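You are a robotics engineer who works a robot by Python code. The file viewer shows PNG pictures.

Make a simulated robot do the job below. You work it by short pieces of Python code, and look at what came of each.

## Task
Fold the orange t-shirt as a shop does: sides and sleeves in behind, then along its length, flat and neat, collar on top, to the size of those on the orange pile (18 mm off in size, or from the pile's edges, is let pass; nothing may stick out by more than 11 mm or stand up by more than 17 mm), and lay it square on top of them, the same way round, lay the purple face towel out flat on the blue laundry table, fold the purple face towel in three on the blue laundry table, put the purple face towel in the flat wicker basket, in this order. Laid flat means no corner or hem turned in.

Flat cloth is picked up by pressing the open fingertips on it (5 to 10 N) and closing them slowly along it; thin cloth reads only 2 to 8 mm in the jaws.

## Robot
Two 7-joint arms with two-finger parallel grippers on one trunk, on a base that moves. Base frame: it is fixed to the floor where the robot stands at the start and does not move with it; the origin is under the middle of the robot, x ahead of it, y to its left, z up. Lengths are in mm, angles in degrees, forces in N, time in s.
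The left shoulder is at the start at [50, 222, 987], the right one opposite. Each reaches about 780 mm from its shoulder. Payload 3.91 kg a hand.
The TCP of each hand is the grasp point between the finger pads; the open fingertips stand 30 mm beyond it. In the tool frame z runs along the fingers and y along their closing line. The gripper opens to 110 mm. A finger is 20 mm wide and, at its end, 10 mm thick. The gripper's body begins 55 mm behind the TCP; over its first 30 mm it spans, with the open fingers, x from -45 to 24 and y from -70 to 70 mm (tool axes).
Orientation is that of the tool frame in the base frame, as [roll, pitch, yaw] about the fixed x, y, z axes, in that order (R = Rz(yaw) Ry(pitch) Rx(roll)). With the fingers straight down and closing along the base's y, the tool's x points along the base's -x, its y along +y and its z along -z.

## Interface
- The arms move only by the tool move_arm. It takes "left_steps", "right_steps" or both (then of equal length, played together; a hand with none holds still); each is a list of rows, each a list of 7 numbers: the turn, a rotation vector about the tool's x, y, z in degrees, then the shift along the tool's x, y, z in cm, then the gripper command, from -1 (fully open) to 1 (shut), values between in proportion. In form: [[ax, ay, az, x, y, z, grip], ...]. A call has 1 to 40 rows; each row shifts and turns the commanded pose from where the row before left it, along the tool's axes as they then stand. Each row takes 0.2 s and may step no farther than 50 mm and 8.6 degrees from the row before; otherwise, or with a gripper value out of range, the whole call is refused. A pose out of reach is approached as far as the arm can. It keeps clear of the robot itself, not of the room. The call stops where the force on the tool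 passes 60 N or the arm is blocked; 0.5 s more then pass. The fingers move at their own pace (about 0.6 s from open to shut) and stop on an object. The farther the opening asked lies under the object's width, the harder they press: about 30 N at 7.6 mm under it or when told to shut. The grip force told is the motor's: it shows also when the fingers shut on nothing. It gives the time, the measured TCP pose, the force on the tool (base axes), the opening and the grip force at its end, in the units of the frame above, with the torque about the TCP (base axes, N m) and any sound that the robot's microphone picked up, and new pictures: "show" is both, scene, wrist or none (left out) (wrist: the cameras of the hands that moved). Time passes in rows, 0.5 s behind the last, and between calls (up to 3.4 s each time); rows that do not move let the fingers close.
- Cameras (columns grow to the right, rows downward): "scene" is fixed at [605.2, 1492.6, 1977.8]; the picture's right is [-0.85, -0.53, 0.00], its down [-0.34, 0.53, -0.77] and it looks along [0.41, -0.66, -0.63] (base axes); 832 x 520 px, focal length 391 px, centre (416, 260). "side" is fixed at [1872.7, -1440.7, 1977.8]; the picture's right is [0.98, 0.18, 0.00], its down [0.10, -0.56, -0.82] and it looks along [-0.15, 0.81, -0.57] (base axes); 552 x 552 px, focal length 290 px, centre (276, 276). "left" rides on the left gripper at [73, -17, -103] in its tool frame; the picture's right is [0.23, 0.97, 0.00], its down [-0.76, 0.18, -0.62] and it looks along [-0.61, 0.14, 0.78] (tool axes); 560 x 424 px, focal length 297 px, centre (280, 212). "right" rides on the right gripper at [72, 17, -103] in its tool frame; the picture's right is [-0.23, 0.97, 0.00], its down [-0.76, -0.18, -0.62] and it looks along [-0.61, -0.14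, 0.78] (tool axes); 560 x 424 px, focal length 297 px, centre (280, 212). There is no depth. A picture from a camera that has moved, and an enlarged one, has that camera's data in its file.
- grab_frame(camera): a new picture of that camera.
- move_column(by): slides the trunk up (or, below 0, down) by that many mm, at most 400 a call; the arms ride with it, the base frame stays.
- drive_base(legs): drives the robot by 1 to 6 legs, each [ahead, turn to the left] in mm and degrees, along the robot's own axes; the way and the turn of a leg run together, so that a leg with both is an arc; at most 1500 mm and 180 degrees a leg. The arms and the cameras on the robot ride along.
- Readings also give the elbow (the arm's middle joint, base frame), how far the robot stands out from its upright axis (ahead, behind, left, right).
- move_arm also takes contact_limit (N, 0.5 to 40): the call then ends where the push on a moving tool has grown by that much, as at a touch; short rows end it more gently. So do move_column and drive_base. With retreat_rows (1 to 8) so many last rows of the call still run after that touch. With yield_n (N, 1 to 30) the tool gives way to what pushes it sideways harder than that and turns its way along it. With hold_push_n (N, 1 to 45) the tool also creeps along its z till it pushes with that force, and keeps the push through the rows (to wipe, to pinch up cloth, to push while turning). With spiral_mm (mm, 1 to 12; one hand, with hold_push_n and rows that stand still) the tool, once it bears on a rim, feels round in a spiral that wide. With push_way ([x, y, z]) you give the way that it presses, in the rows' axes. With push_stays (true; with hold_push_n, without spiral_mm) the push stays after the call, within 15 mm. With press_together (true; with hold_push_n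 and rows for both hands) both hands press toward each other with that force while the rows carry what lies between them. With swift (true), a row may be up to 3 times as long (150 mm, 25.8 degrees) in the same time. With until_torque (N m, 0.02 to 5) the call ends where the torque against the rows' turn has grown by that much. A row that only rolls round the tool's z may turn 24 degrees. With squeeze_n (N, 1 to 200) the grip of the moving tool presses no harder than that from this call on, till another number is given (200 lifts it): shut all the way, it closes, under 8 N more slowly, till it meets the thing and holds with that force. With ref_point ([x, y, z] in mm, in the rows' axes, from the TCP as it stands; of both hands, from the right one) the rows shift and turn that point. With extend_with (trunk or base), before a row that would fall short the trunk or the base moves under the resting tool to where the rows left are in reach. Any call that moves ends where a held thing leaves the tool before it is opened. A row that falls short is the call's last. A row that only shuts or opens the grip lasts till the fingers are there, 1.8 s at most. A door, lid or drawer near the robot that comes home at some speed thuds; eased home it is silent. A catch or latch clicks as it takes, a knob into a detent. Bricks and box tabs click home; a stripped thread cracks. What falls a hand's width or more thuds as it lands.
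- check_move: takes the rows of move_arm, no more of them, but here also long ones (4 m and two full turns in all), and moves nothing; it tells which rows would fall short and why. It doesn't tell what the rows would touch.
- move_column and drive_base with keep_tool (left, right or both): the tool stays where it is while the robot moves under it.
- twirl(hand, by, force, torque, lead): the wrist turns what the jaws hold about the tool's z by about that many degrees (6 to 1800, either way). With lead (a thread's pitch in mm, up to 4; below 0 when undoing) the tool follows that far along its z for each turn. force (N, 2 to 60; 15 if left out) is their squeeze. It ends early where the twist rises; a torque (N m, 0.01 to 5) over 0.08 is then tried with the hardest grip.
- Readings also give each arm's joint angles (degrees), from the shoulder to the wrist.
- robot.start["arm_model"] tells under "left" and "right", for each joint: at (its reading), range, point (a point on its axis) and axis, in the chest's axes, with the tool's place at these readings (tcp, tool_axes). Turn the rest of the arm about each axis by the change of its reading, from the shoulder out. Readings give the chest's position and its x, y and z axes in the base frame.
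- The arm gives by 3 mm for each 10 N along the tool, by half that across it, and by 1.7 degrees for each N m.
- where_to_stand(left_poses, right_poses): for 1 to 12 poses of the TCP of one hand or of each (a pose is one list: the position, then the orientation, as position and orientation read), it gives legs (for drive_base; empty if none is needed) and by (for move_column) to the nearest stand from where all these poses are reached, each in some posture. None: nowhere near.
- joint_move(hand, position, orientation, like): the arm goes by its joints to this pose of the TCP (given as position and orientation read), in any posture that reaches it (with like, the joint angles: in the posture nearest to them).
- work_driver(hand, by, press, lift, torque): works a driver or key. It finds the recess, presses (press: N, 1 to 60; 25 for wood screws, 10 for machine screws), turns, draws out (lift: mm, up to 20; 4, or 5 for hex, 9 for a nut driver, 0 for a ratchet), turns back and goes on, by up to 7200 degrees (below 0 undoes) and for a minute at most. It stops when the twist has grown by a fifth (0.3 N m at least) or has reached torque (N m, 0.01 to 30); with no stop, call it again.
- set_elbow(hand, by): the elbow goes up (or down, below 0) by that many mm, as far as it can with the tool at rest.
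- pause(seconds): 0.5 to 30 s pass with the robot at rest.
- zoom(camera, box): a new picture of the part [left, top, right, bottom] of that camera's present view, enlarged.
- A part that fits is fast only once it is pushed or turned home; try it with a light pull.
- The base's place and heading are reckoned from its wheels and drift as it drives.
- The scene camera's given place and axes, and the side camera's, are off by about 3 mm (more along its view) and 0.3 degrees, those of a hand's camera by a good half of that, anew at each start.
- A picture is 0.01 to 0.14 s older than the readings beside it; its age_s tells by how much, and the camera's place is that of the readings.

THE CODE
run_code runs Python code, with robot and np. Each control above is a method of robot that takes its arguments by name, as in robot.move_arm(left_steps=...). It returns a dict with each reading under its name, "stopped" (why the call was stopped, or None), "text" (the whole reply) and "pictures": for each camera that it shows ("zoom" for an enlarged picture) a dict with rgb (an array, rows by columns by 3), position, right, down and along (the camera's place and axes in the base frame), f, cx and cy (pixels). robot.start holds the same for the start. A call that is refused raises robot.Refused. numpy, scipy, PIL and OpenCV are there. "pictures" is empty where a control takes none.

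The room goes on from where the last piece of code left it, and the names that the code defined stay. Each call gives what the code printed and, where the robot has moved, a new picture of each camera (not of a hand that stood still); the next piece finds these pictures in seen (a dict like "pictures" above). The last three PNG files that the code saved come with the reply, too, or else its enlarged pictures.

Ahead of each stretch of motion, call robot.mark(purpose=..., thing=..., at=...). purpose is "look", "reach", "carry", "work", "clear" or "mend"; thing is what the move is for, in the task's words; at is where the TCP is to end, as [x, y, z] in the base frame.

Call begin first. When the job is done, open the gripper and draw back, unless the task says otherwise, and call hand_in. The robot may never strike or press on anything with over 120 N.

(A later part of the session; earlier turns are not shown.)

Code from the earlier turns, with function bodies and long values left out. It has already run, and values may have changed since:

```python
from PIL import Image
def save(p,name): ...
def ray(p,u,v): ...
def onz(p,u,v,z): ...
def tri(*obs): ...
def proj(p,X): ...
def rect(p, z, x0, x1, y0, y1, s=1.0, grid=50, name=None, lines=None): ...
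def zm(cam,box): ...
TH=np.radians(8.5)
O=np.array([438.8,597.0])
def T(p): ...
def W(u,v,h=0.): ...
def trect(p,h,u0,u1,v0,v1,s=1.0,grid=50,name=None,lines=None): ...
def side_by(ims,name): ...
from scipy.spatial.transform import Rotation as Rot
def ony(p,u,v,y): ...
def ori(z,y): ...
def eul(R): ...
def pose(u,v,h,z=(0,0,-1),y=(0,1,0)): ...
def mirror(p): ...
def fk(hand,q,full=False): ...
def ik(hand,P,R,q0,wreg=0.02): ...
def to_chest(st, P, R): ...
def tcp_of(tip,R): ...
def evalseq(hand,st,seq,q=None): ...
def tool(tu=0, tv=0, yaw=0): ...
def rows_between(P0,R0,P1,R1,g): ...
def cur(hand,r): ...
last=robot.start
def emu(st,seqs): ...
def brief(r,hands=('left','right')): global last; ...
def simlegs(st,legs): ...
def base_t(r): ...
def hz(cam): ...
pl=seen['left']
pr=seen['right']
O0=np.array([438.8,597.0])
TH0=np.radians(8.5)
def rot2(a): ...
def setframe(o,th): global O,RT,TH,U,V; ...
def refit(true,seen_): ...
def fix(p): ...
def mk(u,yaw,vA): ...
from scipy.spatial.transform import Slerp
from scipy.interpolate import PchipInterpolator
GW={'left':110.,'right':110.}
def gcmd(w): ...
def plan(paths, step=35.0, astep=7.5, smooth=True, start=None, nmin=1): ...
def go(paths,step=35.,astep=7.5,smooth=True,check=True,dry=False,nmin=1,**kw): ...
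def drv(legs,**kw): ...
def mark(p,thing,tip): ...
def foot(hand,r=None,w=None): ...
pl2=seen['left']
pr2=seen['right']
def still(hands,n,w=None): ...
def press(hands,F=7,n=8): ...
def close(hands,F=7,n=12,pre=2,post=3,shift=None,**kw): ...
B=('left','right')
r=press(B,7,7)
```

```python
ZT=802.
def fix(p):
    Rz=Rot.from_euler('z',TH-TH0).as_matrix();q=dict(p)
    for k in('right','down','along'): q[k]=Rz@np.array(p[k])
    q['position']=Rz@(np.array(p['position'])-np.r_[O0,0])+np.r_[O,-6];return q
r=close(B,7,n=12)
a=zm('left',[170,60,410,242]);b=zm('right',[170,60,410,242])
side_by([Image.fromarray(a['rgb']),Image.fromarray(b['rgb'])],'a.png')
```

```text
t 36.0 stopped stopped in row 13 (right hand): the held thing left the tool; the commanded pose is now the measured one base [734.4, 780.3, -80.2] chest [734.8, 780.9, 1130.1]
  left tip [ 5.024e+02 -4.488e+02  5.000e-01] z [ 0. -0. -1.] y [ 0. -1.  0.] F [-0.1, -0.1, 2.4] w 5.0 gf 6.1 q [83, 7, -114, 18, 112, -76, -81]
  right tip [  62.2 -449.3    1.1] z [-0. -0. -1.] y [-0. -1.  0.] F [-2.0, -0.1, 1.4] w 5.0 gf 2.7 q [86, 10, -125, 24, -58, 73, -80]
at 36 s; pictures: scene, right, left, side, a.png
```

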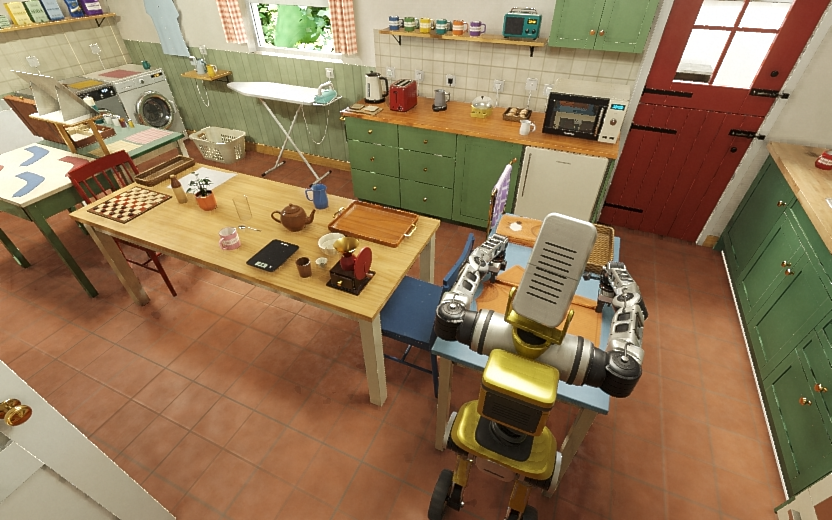

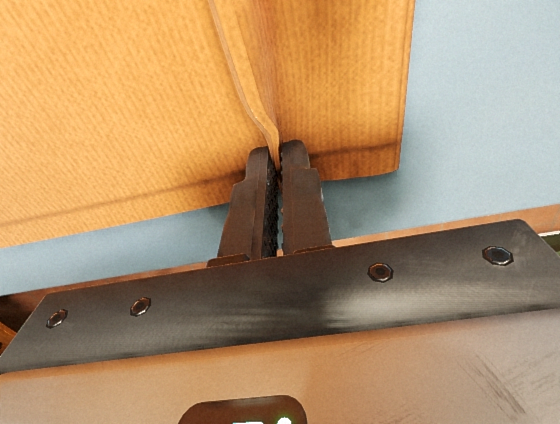

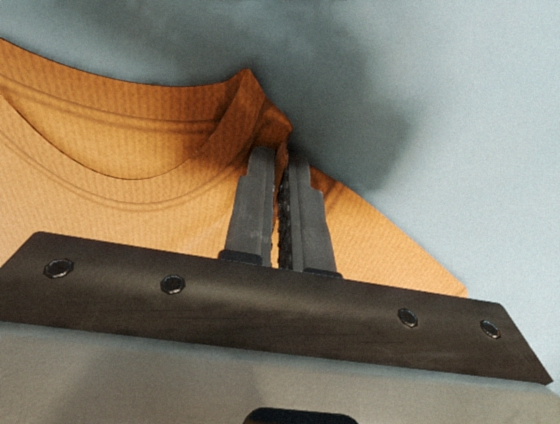

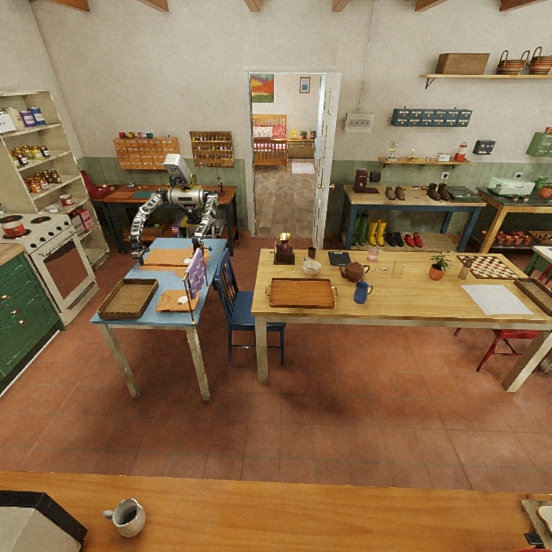

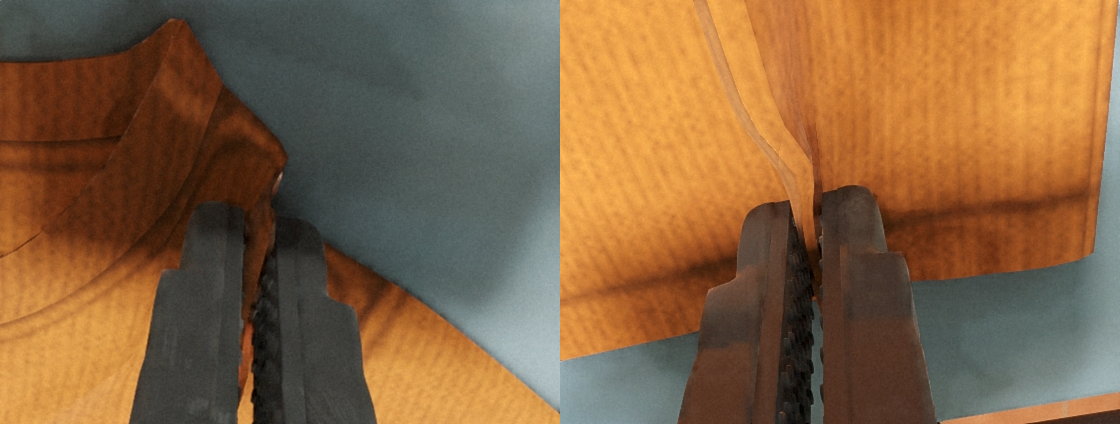

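```python
r=robot.move_arm(**still(B,2,0));brief(r)
mark('work','orange t-shirt',(502,-450,390))
r=robot.move_column(by=105);brief(r)
a=zm('side',[125,215,225,295]);save(a,'a.png')
```

```text
t 36.5 stopped None base [734.4, 780.3, -80.2] chest [734.9, 780.9, 1130.3]
  left tip [ 502.4 -448.8    0.6] z [ 0. -0. -1.] y [ 0. -1.  0.] F [-0.2, -0.4, 1.8] w 4.0 gf 29.7 q [83, 7, -114, 18, 112, -76, -80]
  right tip [  62.  -448.9    1.2] z [-0. -0. -1.] y [-0. -1.  0.] F [-0.8, 0.1, 0.5] w 3.6 gf 30.1 q [86, 10, -125, 24, -58, 72, -80]
t 38.4 stopped None base [734.4, 780.3, -80.2] chest [734.9, 780.2, 1235.3]
  left tip [ 501.3 -448.8  103.7] z [ 0. -0. -1.] y [ 0. -1.  0.] F [0.1, -0.7, -1.9] w 4.0 gf 29.7 q [83, 7, -113, 18, 111, -76, -80]
  right tip [  61.3 -448.6  103.8] z [-0. -0. -1.] y [-0. -1.  0.] F [0.1, -0.3, -1.6] w 3.4 gf 29.7 q [86, 10, -124, 24, -59, 72, -79]
at 39 s; pictures: scene, right, left, side, a.png
```

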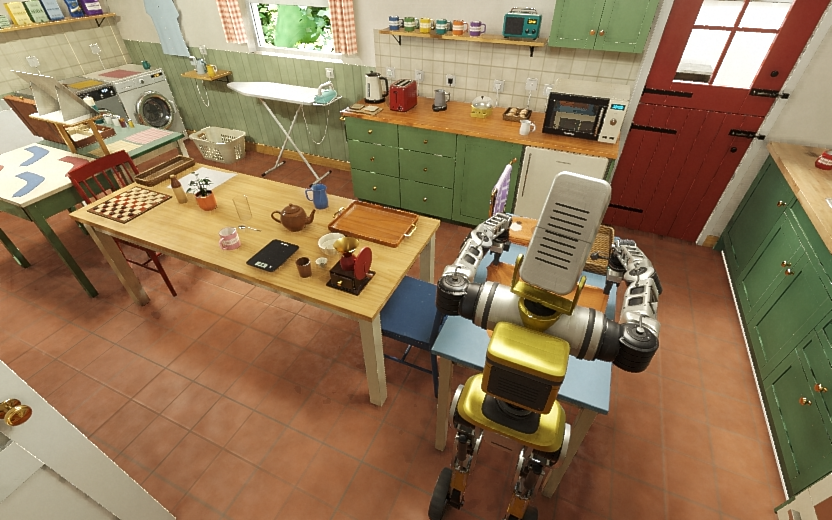

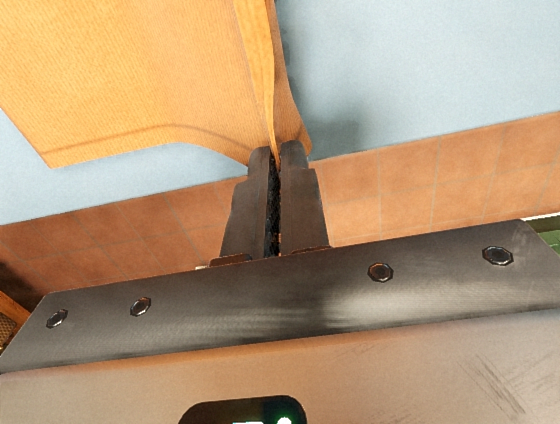

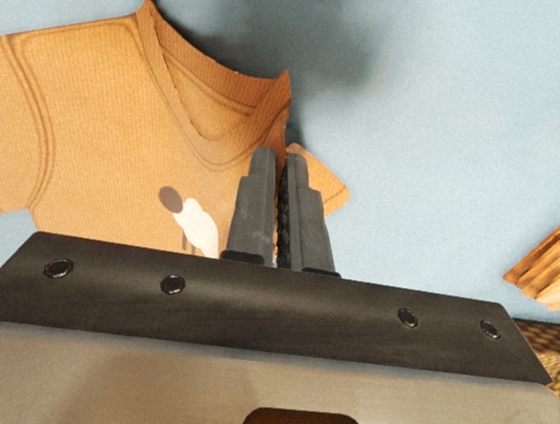

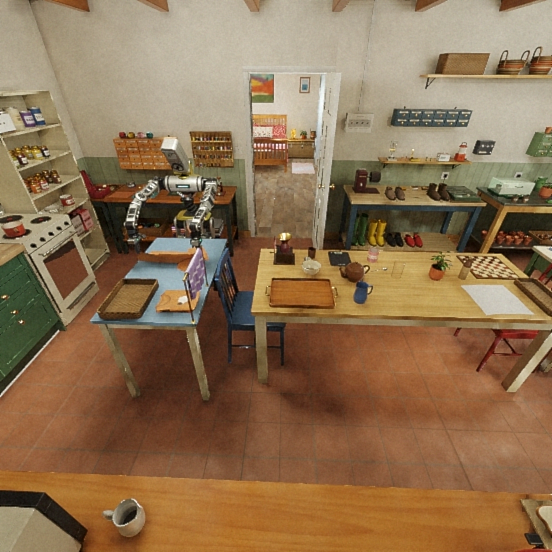

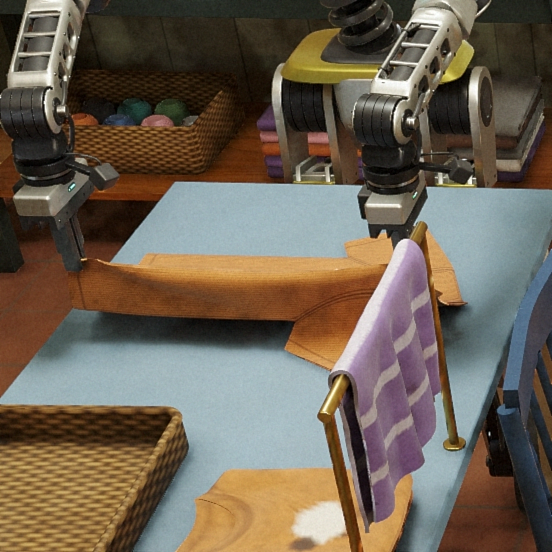

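```python
r=go(dict(left=[((502,-462,395),(0,-15,-180),0)],right=[((61,-462,395),(0,-15,-180),0)]),step=25)
a=zm('side',[115,185,235,305]);save(a,'a.png')
```

```text
t 42.4 stopped None base [734.4, 780.3, -80.2] chest [735.0, 780.3, 1234.6]
  left tip [ 503.1 -461.5  395.7] z [ 0.   -0.26 -0.97] y [-0.   -0.97  0.26] F [-0.6, -0.5, -1.7] w 3.8 gf 29.8 q [116, 20, -110, 44, 108, -86, -68]
  right tip [  61.5 -462.8  395.5] z [-0.   -0.26 -0.97] y [-0.   -0.97  0.26] F [-0.5, -0.9, -1.7] w 3.4 gf 29.7 q [120, 19, -123, 44, -60, 82, -71]
at 43 s; pictures: scene, right, left, side, a.png
```

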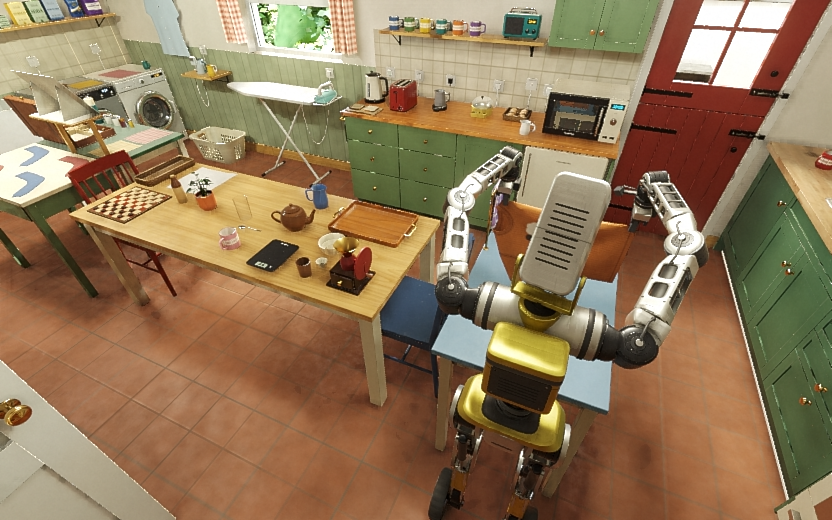

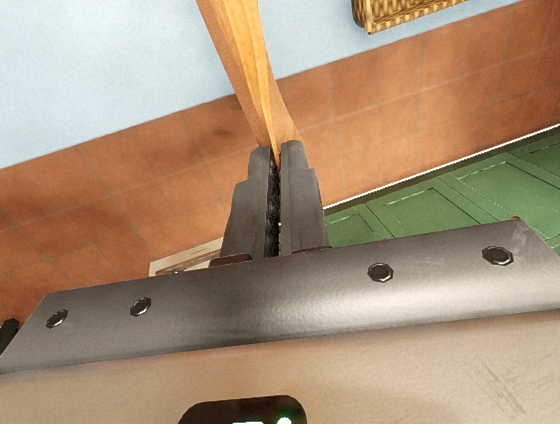

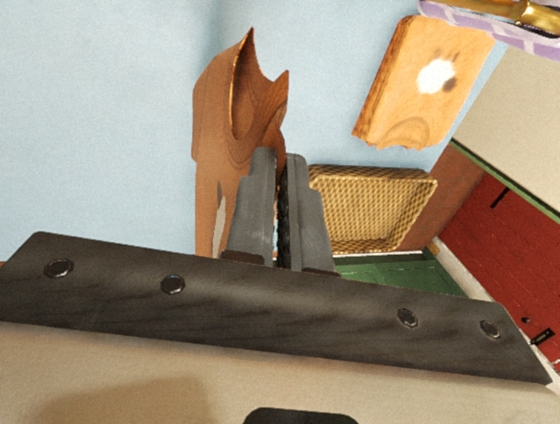

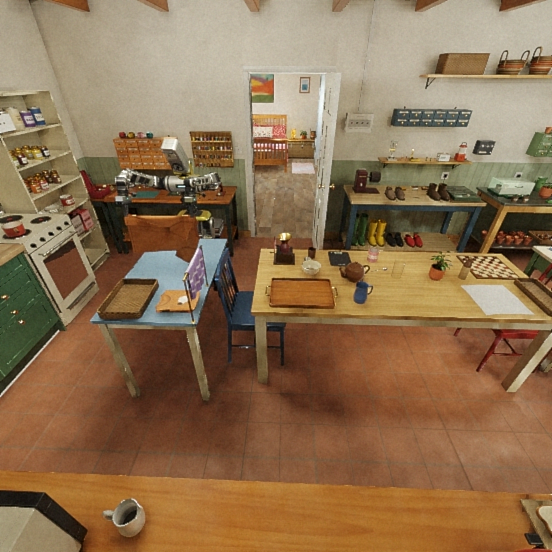

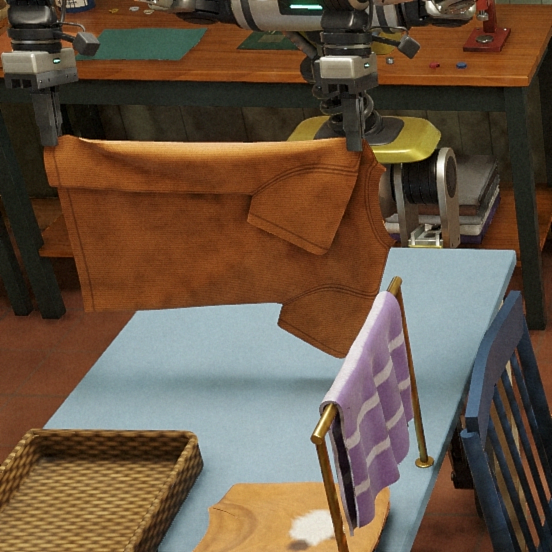

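```python
pileL=zm('left',[335,0,520,170]);save(pileL,'pile.png')
def both(uL,uR,wps,yaw=-180):
    return dict(left=[((uL,v,h),(0,t,yaw),w) for v,h,t,w in wps],right=[((uR,v,h),(0,t,yaw),w) for v,h,t,w in wps])
path=both(503,61,[(-440,355,-15,0),(-275,190,-12,0),(-160,70,-14,0),(-98,12,-22,0)])
try:
    r=go(path,step=22)
except RuntimeError as e: print(e)
a=zm('side',[125,215,225,295]);save(a,'a.png')
```

```text
25 rows; right hand would fall short: row 25 (row 25: joint 5 at its end (1 is at the shoulder); short by 12.0 mm and 1.0 degrees; another posture of the arm reaches the last pose; with extend_with the robot looks for a place from which the rows are in reach)
falls short
at 43 s; pictures: scene, side, pile.png, a.png
```

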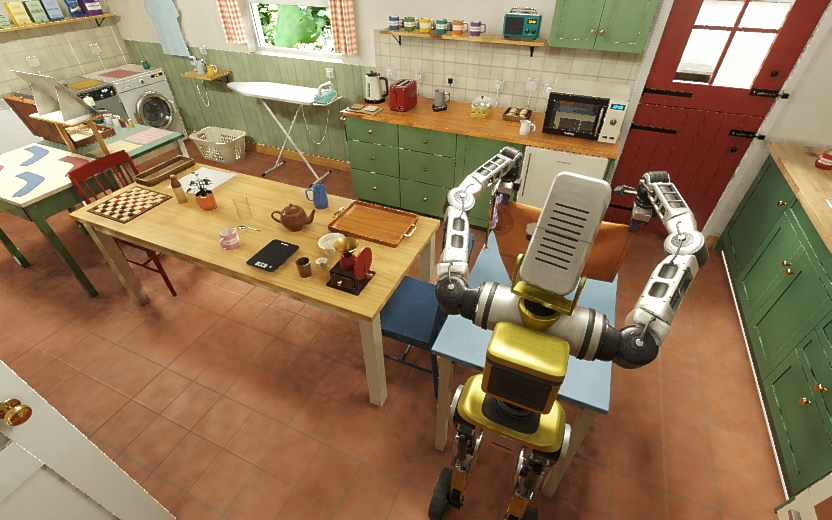

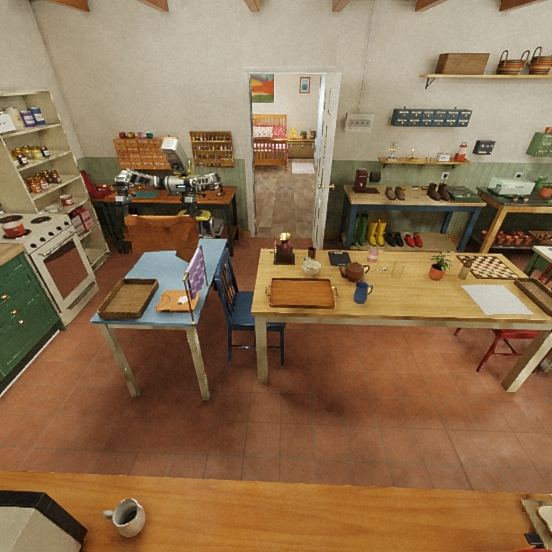

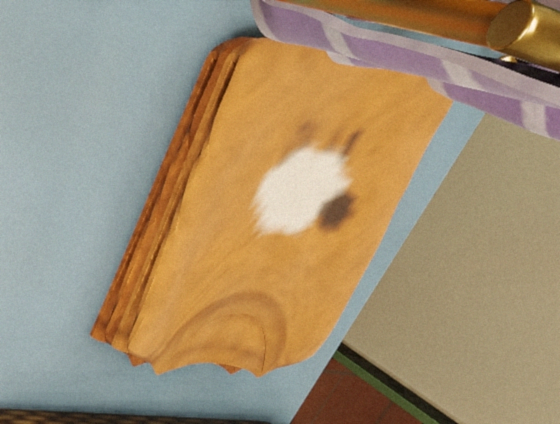

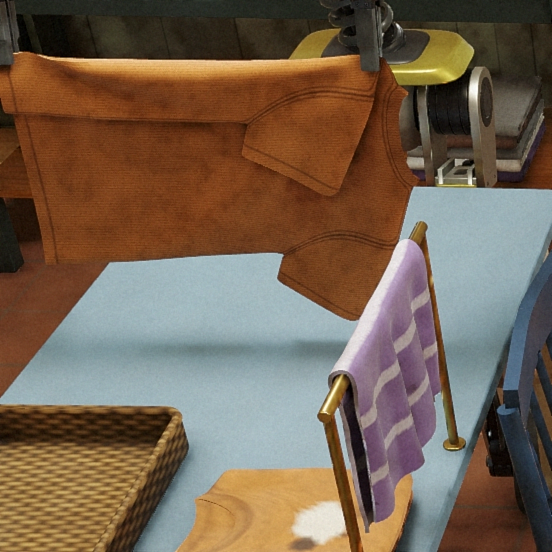

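```python
def chk(paths,step=35.,astep=7.5):
    rows=plan(paths,step,astep);n=len(next(iter(rows.values())))
    return n,robot.check_move(**rows)['text']
for ve,t in[(-105,-22),(-110,-22),(-115,-25),(-105,-15),(-125,-30)]:
    print(ve,t,chk(both(503,61,[(ve-342,355,-15,0),(ve-177,190,-12,0),(ve-62,70,-14,0),(ve,12,t,0),(ve+8,35,t+5,30),(ve,70,0,30),(ve-60,150,0,30)]),step=25))
```

```text
-105 -22 (29, 'every row is in reach')
-110 -22 (29, 'every row is in reach')
-115 -25 (29, 'right hand would fall short: row 21 (row 21: joint 5 at its end (1 is at the shoulder); short by 11.0 mm and 2.0 degrees; another posture of the arm reaches the last pose; with extend_with the robot looks for a place from which the rows are in reach)')
-105 -15 (28, 'every row is in reach')
-125 -30 (30, 'right hand would fall short: row 21 (row 21: joint 5 at its end (1 is at the shoulder); short by 17.0 mm and 3.0 degrees; another posture of the arm reaches the last pose; with extend_with the robot looks for a place from which the rows are in reach)')
at 43 s; pictures: scene, side
```

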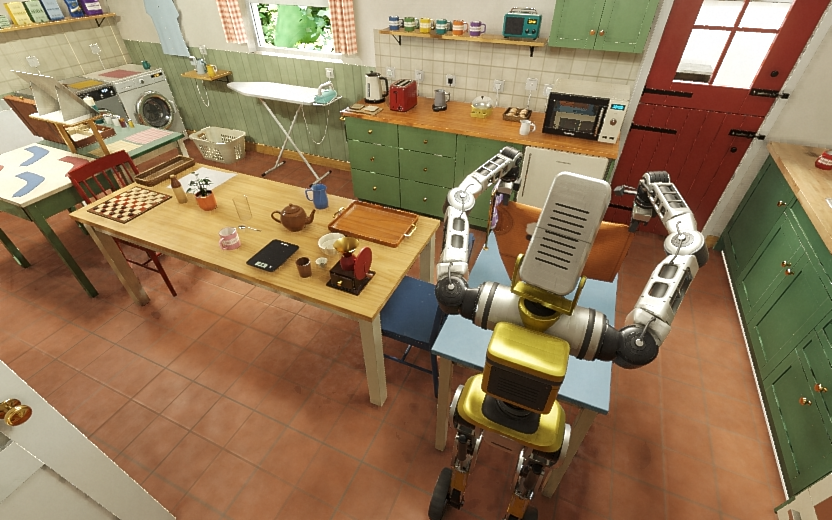

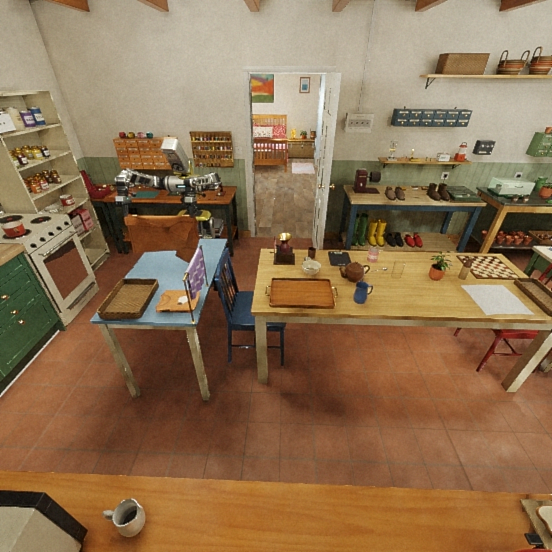

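```python
def pose2(tip,o):
    R=tool(*o);return [float(a) for a in list(tcp_of(tip,R))+list(eul(R))]
def wts(L,Rr):
    kw={}
    if L: kw['left_poses']=[pose2(*a) for a in L]
    if Rr: kw['right_poses']=[pose2(*a) for a in Rr]
    r=robot.where_to_stand(**kw)
    if r['legs'] is None: return None
    u,v,h=base_t(last)
    for d,t in r['legs']:
        a,b=np.radians(h),np.radians(h+t)
        if abs(t)<1e-6: u+=d*np.cos(a);v+=d*np.sin(a)
        else:
            rr=d/np.radians(t);u+=rr*(np.sin(b)-np.sin(a));v-=rr*(np.cos(b)-np.cos(a))
        h+=t
    return round(u),round(v),round(h),r['by']+last['chest position'][2]-986.7
for vc in(-190,-350,-500):
  for u in(400,440,470,500):
    print(vc,u,wts([((u,vc+80,0),(0,0,-90)),((60,vc+80,10),(20,0,-90))],[((u,vc-80,0),(0,0,-90)),((60,vc-80,10),(20,0,-90))]))
```

```text
-190 400 None
-190 440 None
-190 470 None
-190 500 None
-350 400 None
-350 440 None
-350 470 None
-350 500 None
-500 400 None
-500 440 None
-500 470 None
-500 500 None
at 43 s; pictures: scene, side
```

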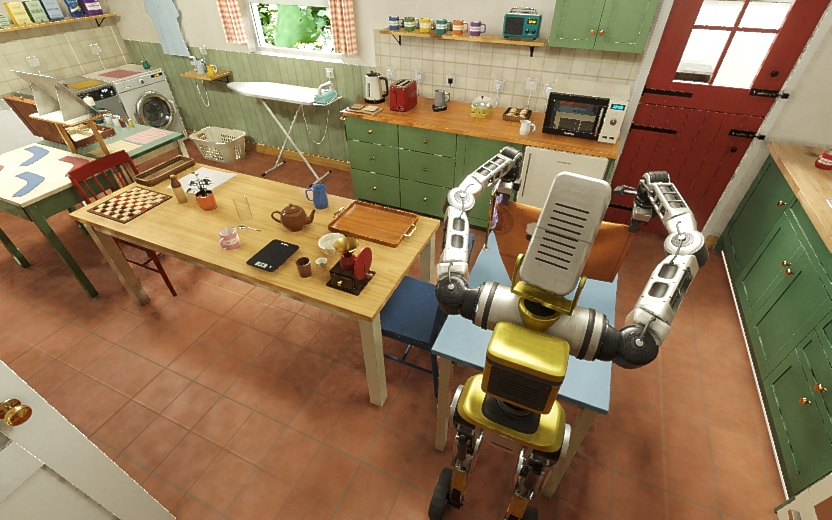

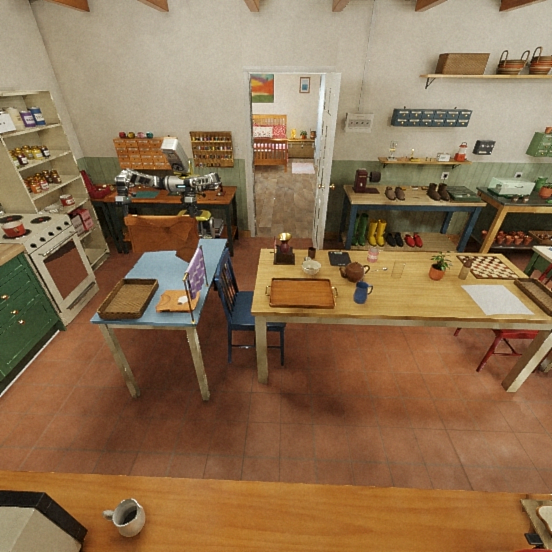

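```python
for vc in(-500,):
  for u in(250,330,400,440,470):
    print(vc,u,wts([((u,vc+80,0),(0,0,-90))],[((u,vc-80,0),(0,0,-90))]),wts([((u,vc+80,0),(0,0,0))],[((u,vc-80,0),(0,0,0))]))
for v in(-460,-480,-500,-530,-560):
    print(v,wts([((503,v,0),(0,0,-180))],[((61,v,0),(0,0,-180))]))
```

```text
-500 250 (-160, -356, 1, 47.899999999999864) (-160, -356, 1, 47.899999999999864)
-500 330 (-159, -505, 1, 47.899999999999864) (-159, -505, 1, 47.899999999999864)
-500 400 (-159, -505, 1, 47.899999999999864) (-159, -505, 1, 47.899999999999864)
-500 440 None None
-500 470 None None
-460 None
-480 (-235, -356, -59, 47.899999999999864)
-500 None
-530 None
-560 None
at 43 s; pictures: scene, side
```

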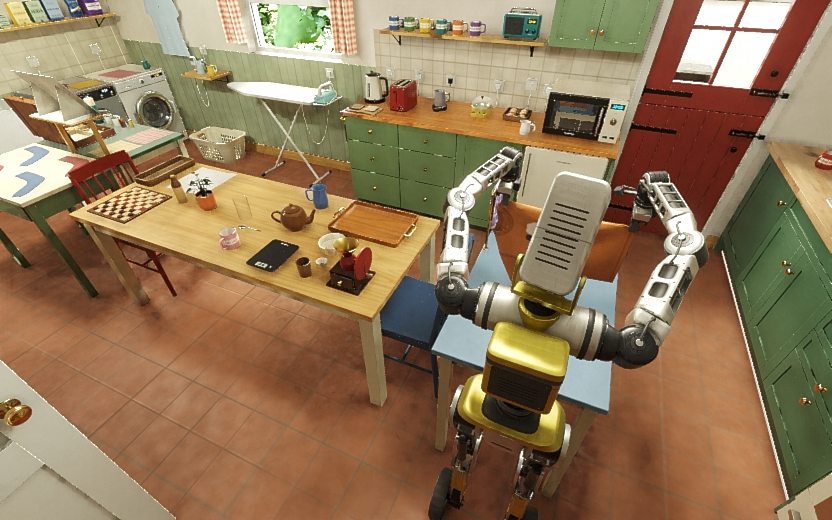

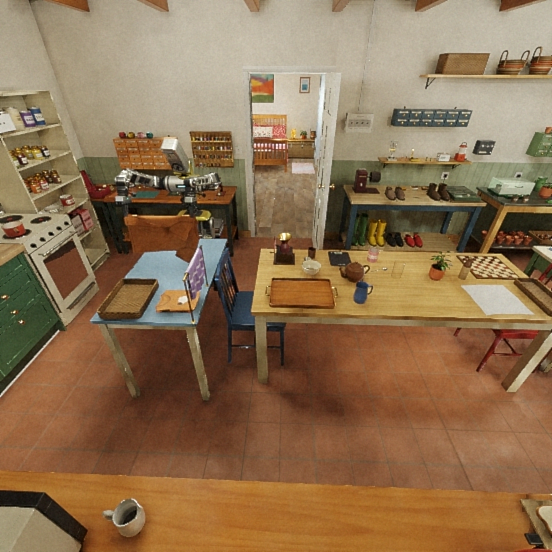

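```python
mark('work','orange t-shirt',(503,-107,12))
ve=-107
r=go(both(503,61,[(ve-338,355,-15,0),(ve-177,190,-12,0),(ve-64,70,-14,0),(ve,11,-21,0)]),step=22)
a=zm('side',[135,220,225,290]);save(a,'a.png')
```

```text
t 49.1 stopped None base [734.4, 780.3, -80.2] chest [734.9, 780.4, 1235.7]
  left tip [ 503.2 -105.8   11.9] z [ 0.   -0.36 -0.93] y [-0.   -0.93  0.36] F [-0.2, -1.5, -1.2] w 3.8 gf 30.4 q [66, 59, -124, 134, 15, -67, 11]
  right tip [  61.3 -109.2   12. ] z [ 0.   -0.35 -0.94] y [ 0.   -0.94  0.35] F [-1.0, -2.5, -1.0] w 3.4 gf 30.3 q [41, 66, -96, 134, -164, 68, -3]
at 49 s; pictures: scene, right, left, side, a.png
```

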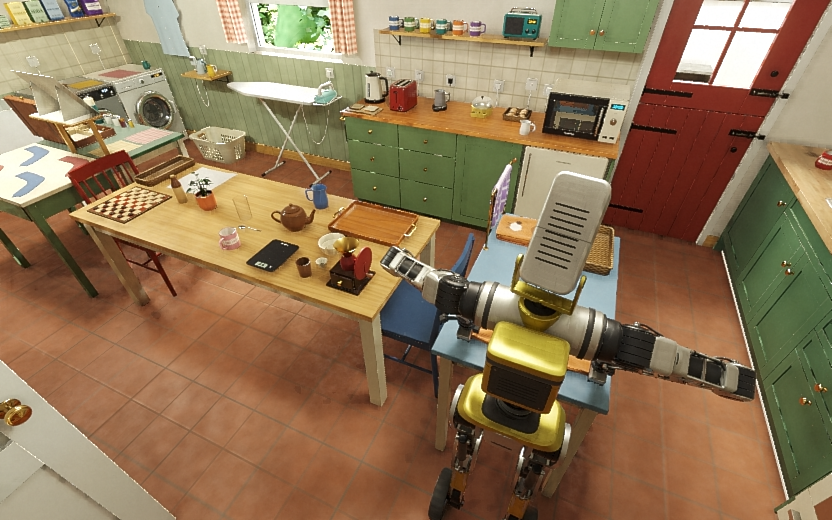

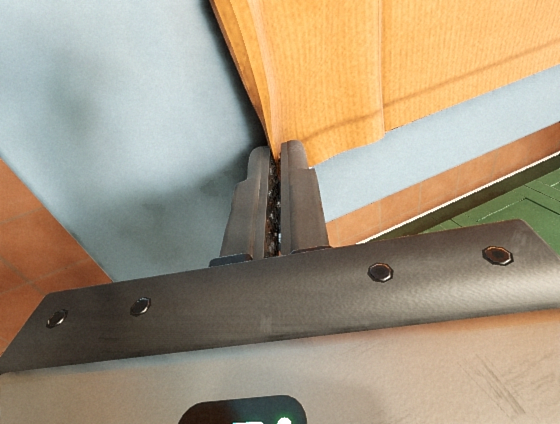

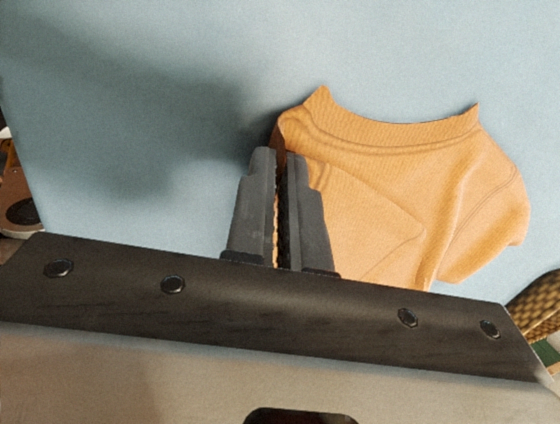

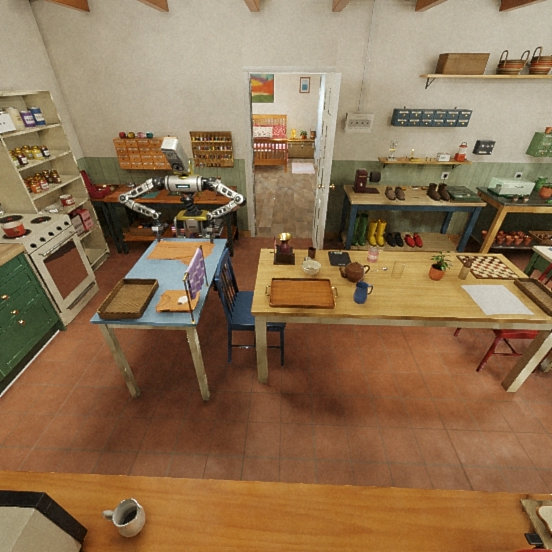

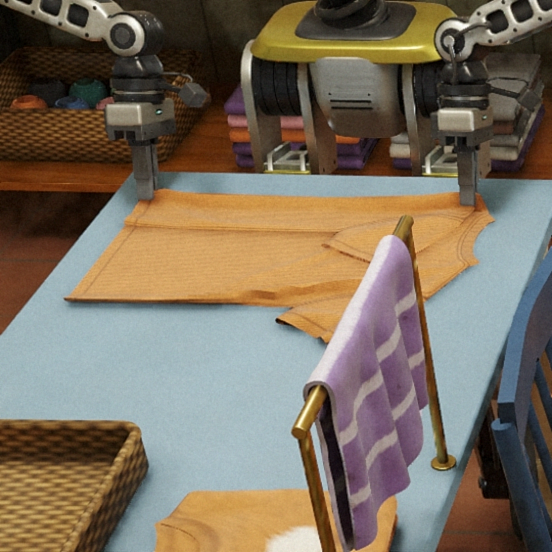

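```python
sd=fix(a)
side_by([trect(seen['left'],4,250,600,-520,-30,1.5),trect(sd,4,0,600,-520,-30,1.1)],'a.png')
b=zm('left',[380,80,560,300]);save(b,'b.png')
c=zm('side',[165,245,205,275]);save(c,'c.png')
```

```text
at 49 s; pictures: a.png, b.png, c.png
```

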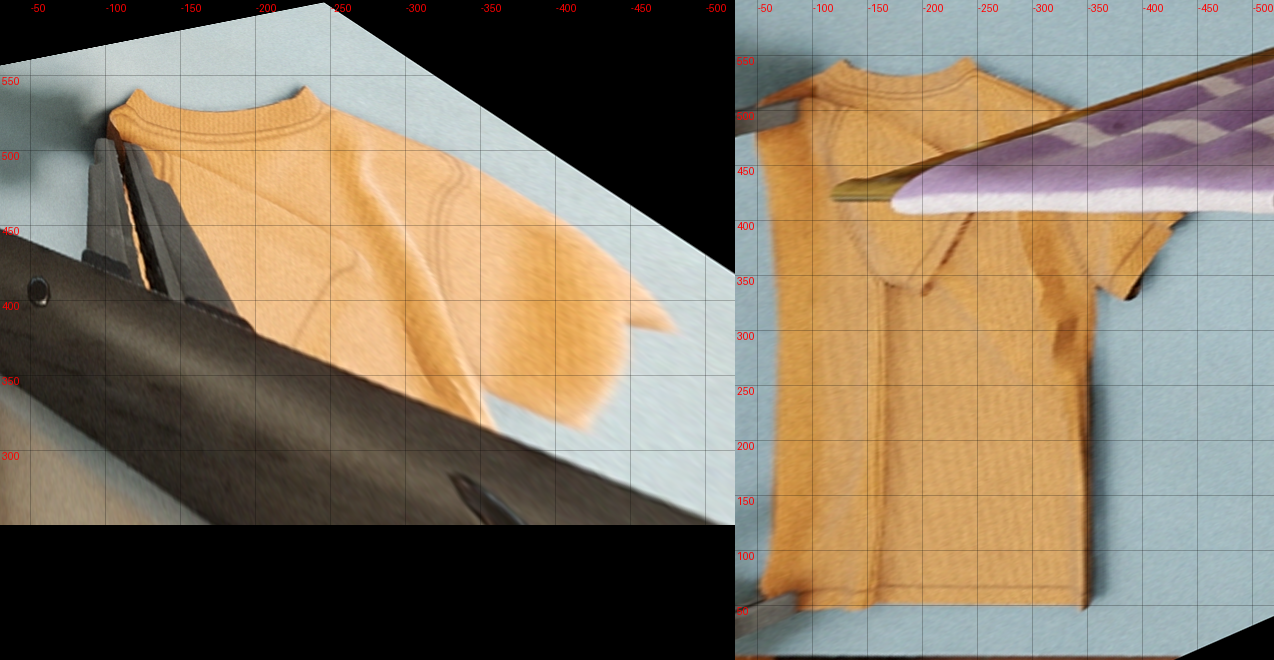

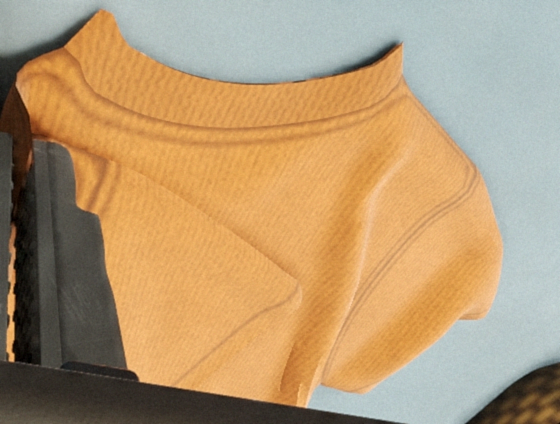

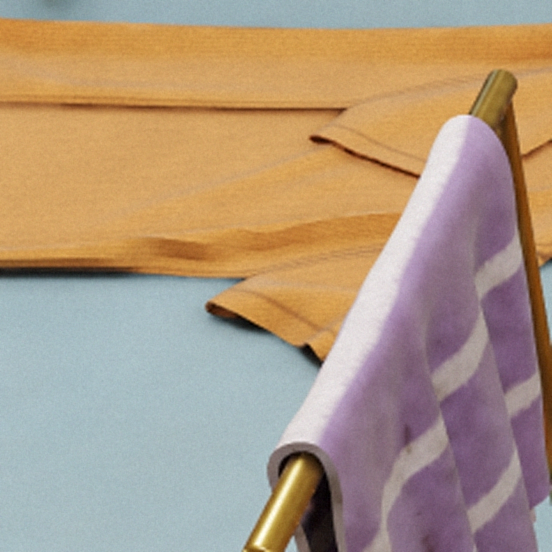

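```python
drv([[-40,0]]);brief(last)
sd=fix(zm('side',[135,220,225,290]));lf=robot.grab_frame(camera='left')['pictures']['left']
side_by([trect(lf,4,250,600,-520,0,1.5),trect(sd,4,0,600,-520,0,1.1)],'a.png')
b=zm('left',[380,80,560,300]);save(b,'b.png')
```

```text
t 50.3 stopped None base [731.3, 816.5, -80.2] chest [728.2, 820.1, 1235.7]
table base [287.2 210.3 -89.4] []
t 50.3 stopped None base [731.3, 816.5, -80.2] chest [728.2, 820.1, 1235.7]
  left tip [502.9 -66.1  12.2] z [ 0.   -0.36 -0.93] y [-0.   -0.93  0.36] F [0.9, -0.4, 0.0] w 3.8 gf 30.1 q [66, 59, -124, 134, 16, -67, 10]
  right tip [ 60.8 -68.8  12. ] z [ 0.   -0.35 -0.94] y [ 0.   -0.94  0.35] F [-0.7, -2.0, 0.5] w 3.4 gf 30.0 q [41, 66, -96, 134, -164, 68, -3]
at 50 s; pictures: scene, right, left, side, a.png, b.png
```

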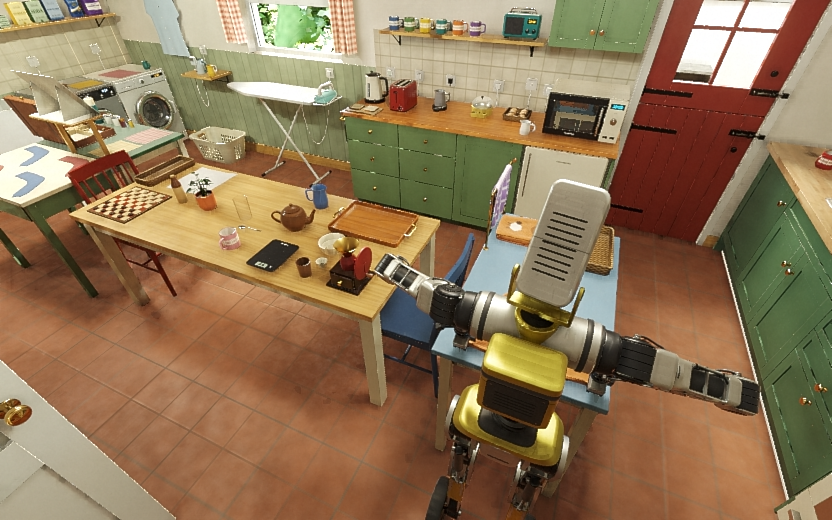

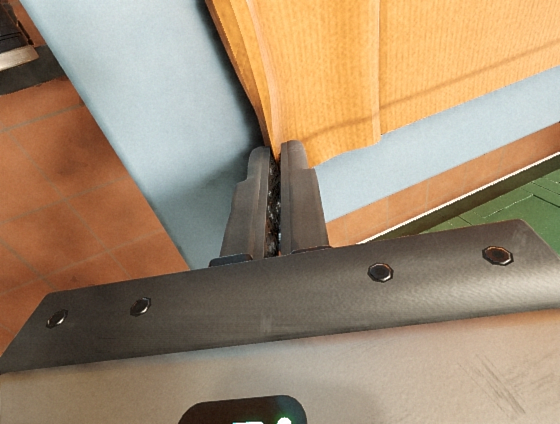

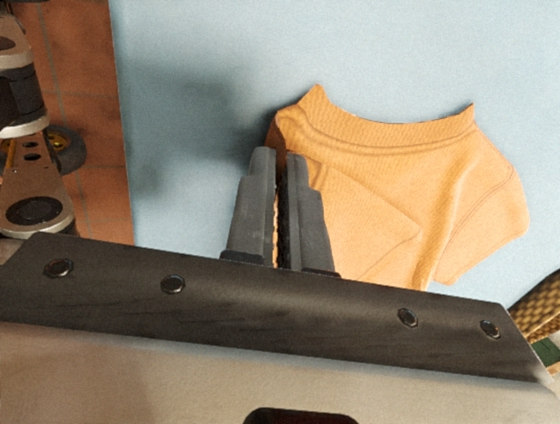

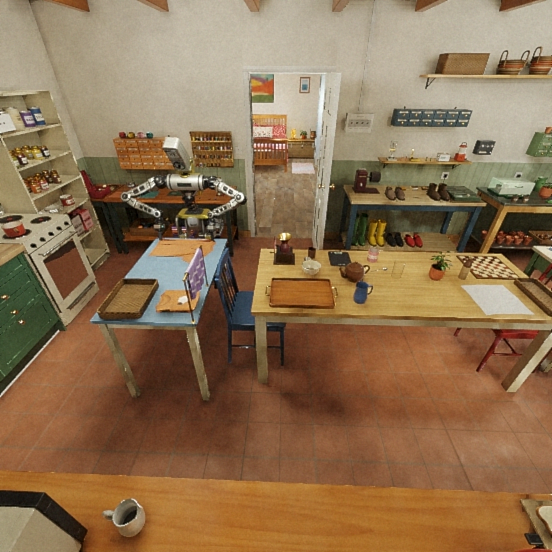

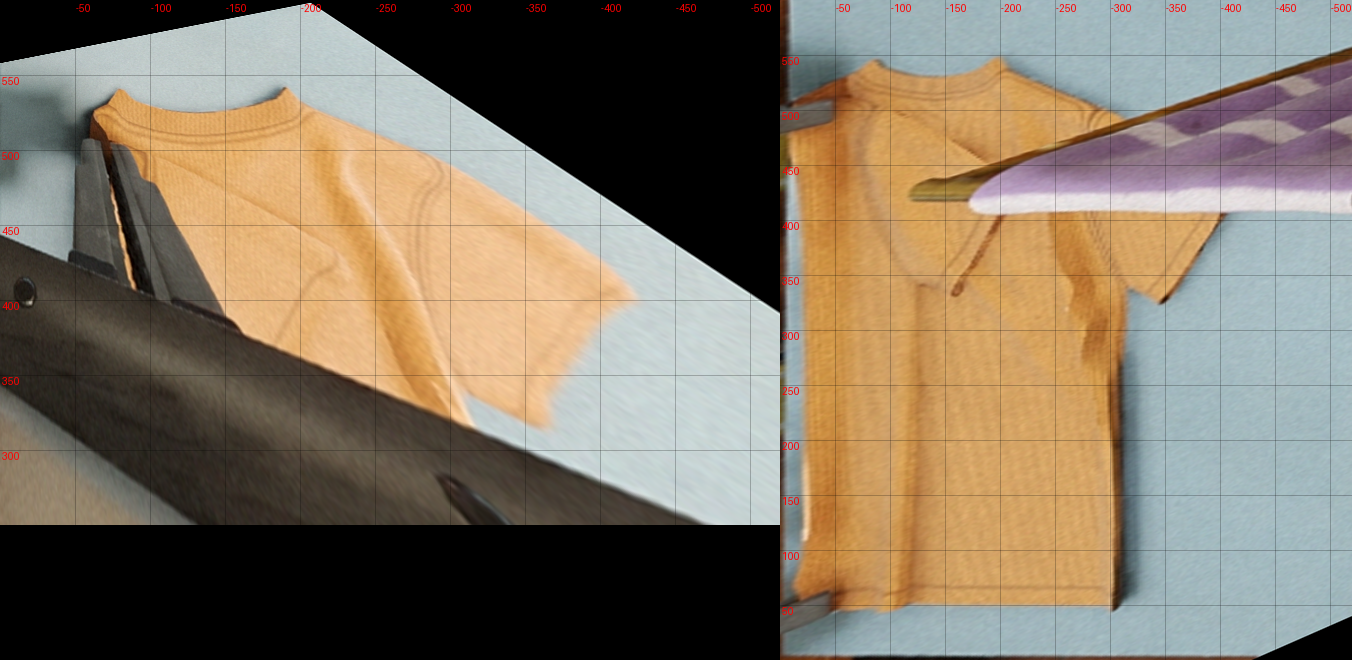

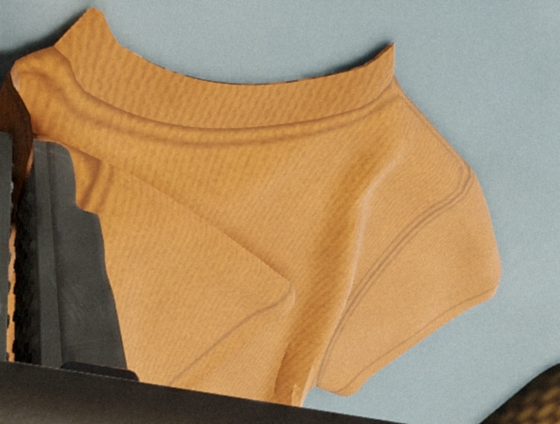

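```python
mark('clear','orange t-shirt',(503,-65,70))
r=go(dict(left=[((503,-66,13),(0,-20,-180),20),((503,-61,35),(0,-16,-180),30),((503,-68,70),(0,0,-180),34)],
          right=[((61,-69,13),(0,-20,-180),20),((61,-63,35),(0,-16,-180),30),((61,-68,70),(0,0,-180),34)]),step=12,astep=5,nmin=8)
mark('reach','orange t-shirt',(410,-385,0))
r=go(dict(left=[((480,-150,140),(0,0,-180),40),((440,-290,170),(0,0,-180),44)],right=[((75,-150,140),(0,0,-180),40),((90,-250,170),(0,0,-180),44)]),step=40)
sd=fix(zm('side',[135,220,225,290]))
side_by([trect(seen['left'],4,200,600,-470,0,1.2),trect(sd,4,0,600,-470,0,1.0),trect(seen['right'],4,0,250,-470,0,1.0)],'a.png')
```

```text
t 52.4 stopped None base [731.3, 816.6, -80.2] chest [728.2, 819.6, 1235.6]
  left tip [502.8 -68.8  70.6] z [ 0.    0.01 -1.  ] y [-0.   -1.   -0.01] F [0.0, -0.1, -2.2] w 34.8 gf 0.0 q [83, 60, -117, 132, 64, -68, -13]
  right tip [ 61.1 -68.5  69.4] z [-0. -0. -1.] y [-0. -1.  0.] F [-2.4, -2.1, -2.3] w 32.4 gf 0.0 q [55, 65, -87, 133, -120, 79, -20]
t 54.4 stopped None base [731.3, 816.7, -80.2] chest [728.4, 819.9, 1236.1]
  left tip [ 440.7 -288.9  170.4] z [ 0. -0. -1.] y [-0. -1.  0.] F [-0.3, -0.8, -0.7] w 42.8 gf 0.0 q [94, 32, -104, 84, 94, -78, -39]
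  right tip [  90.4 -249.7  170.2] z [ 0. -0. -1.] y [ 0. -1.  0.] F [-0.5, -2.3, 0.4] w 42.4 gf 0.1 q [75, 44, -78, 98, -101, 93, -37]
at 54 s; pictures: scene, right, left, side, a.png
```

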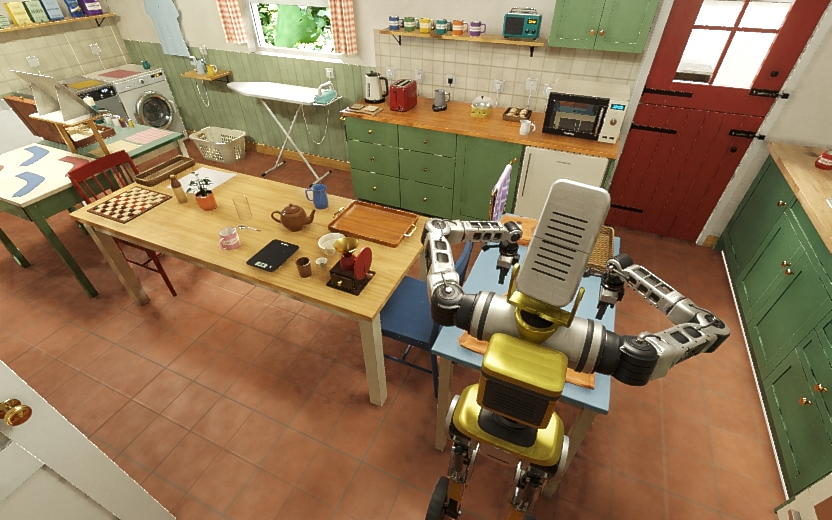

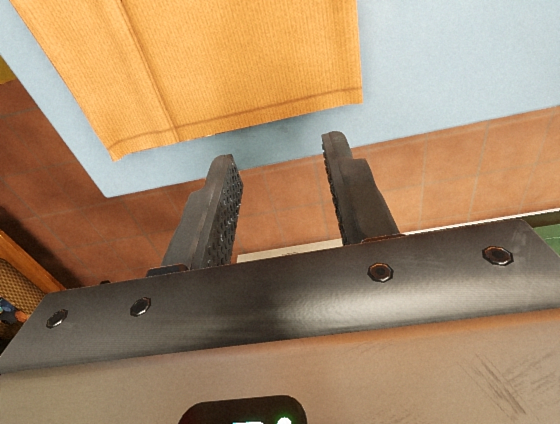

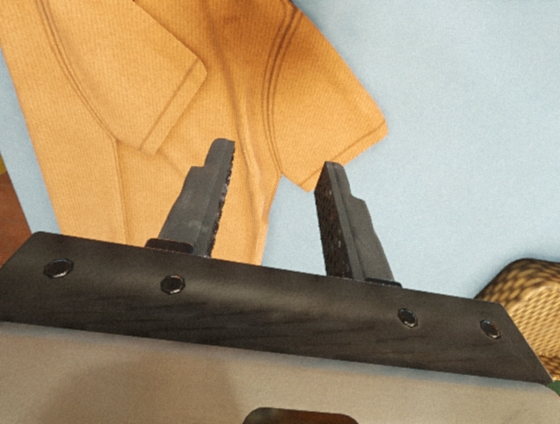

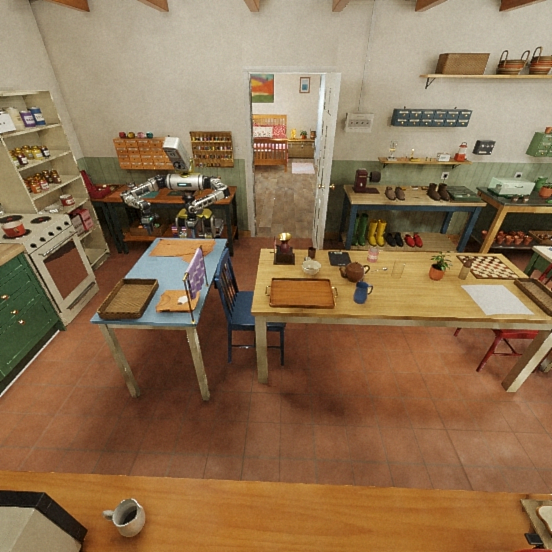

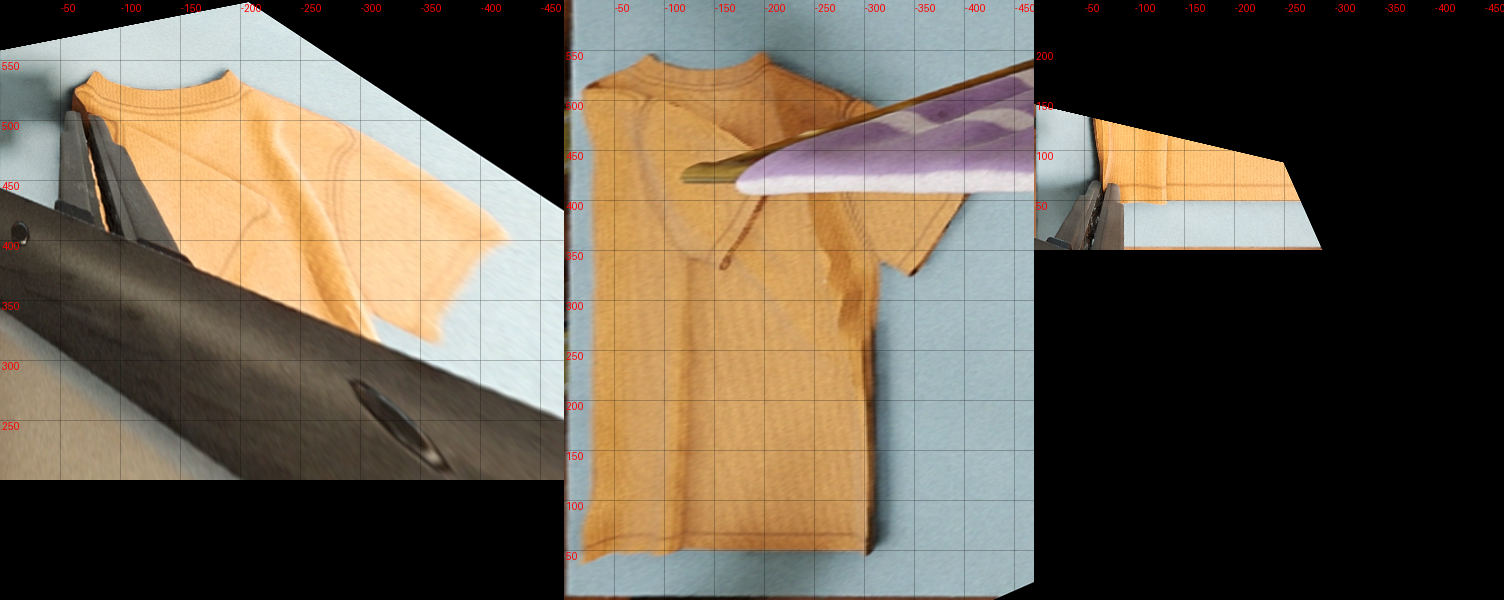

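```python
def gf(cam): 
    p=robot.grab_frame(camera=cam)['pictures'][cam]
    return fix(p) if cam in('scene','side') else p
L=gf('left');Rr=gf('right')
side_by([trect(L,4,200,560,-470,0,1.6),trect(Rr,4,0,300,-400,0,1.6)],'a.png')
a=zm('right',[90,90,210,180]);b=zm('side',[140,228,220,268])
side_by([Image.fromarray(a['rgb']),Image.fromarray(b['rgb'])],'b.png')
```

```text
at 54 s; pictures: a.png, b.png
```

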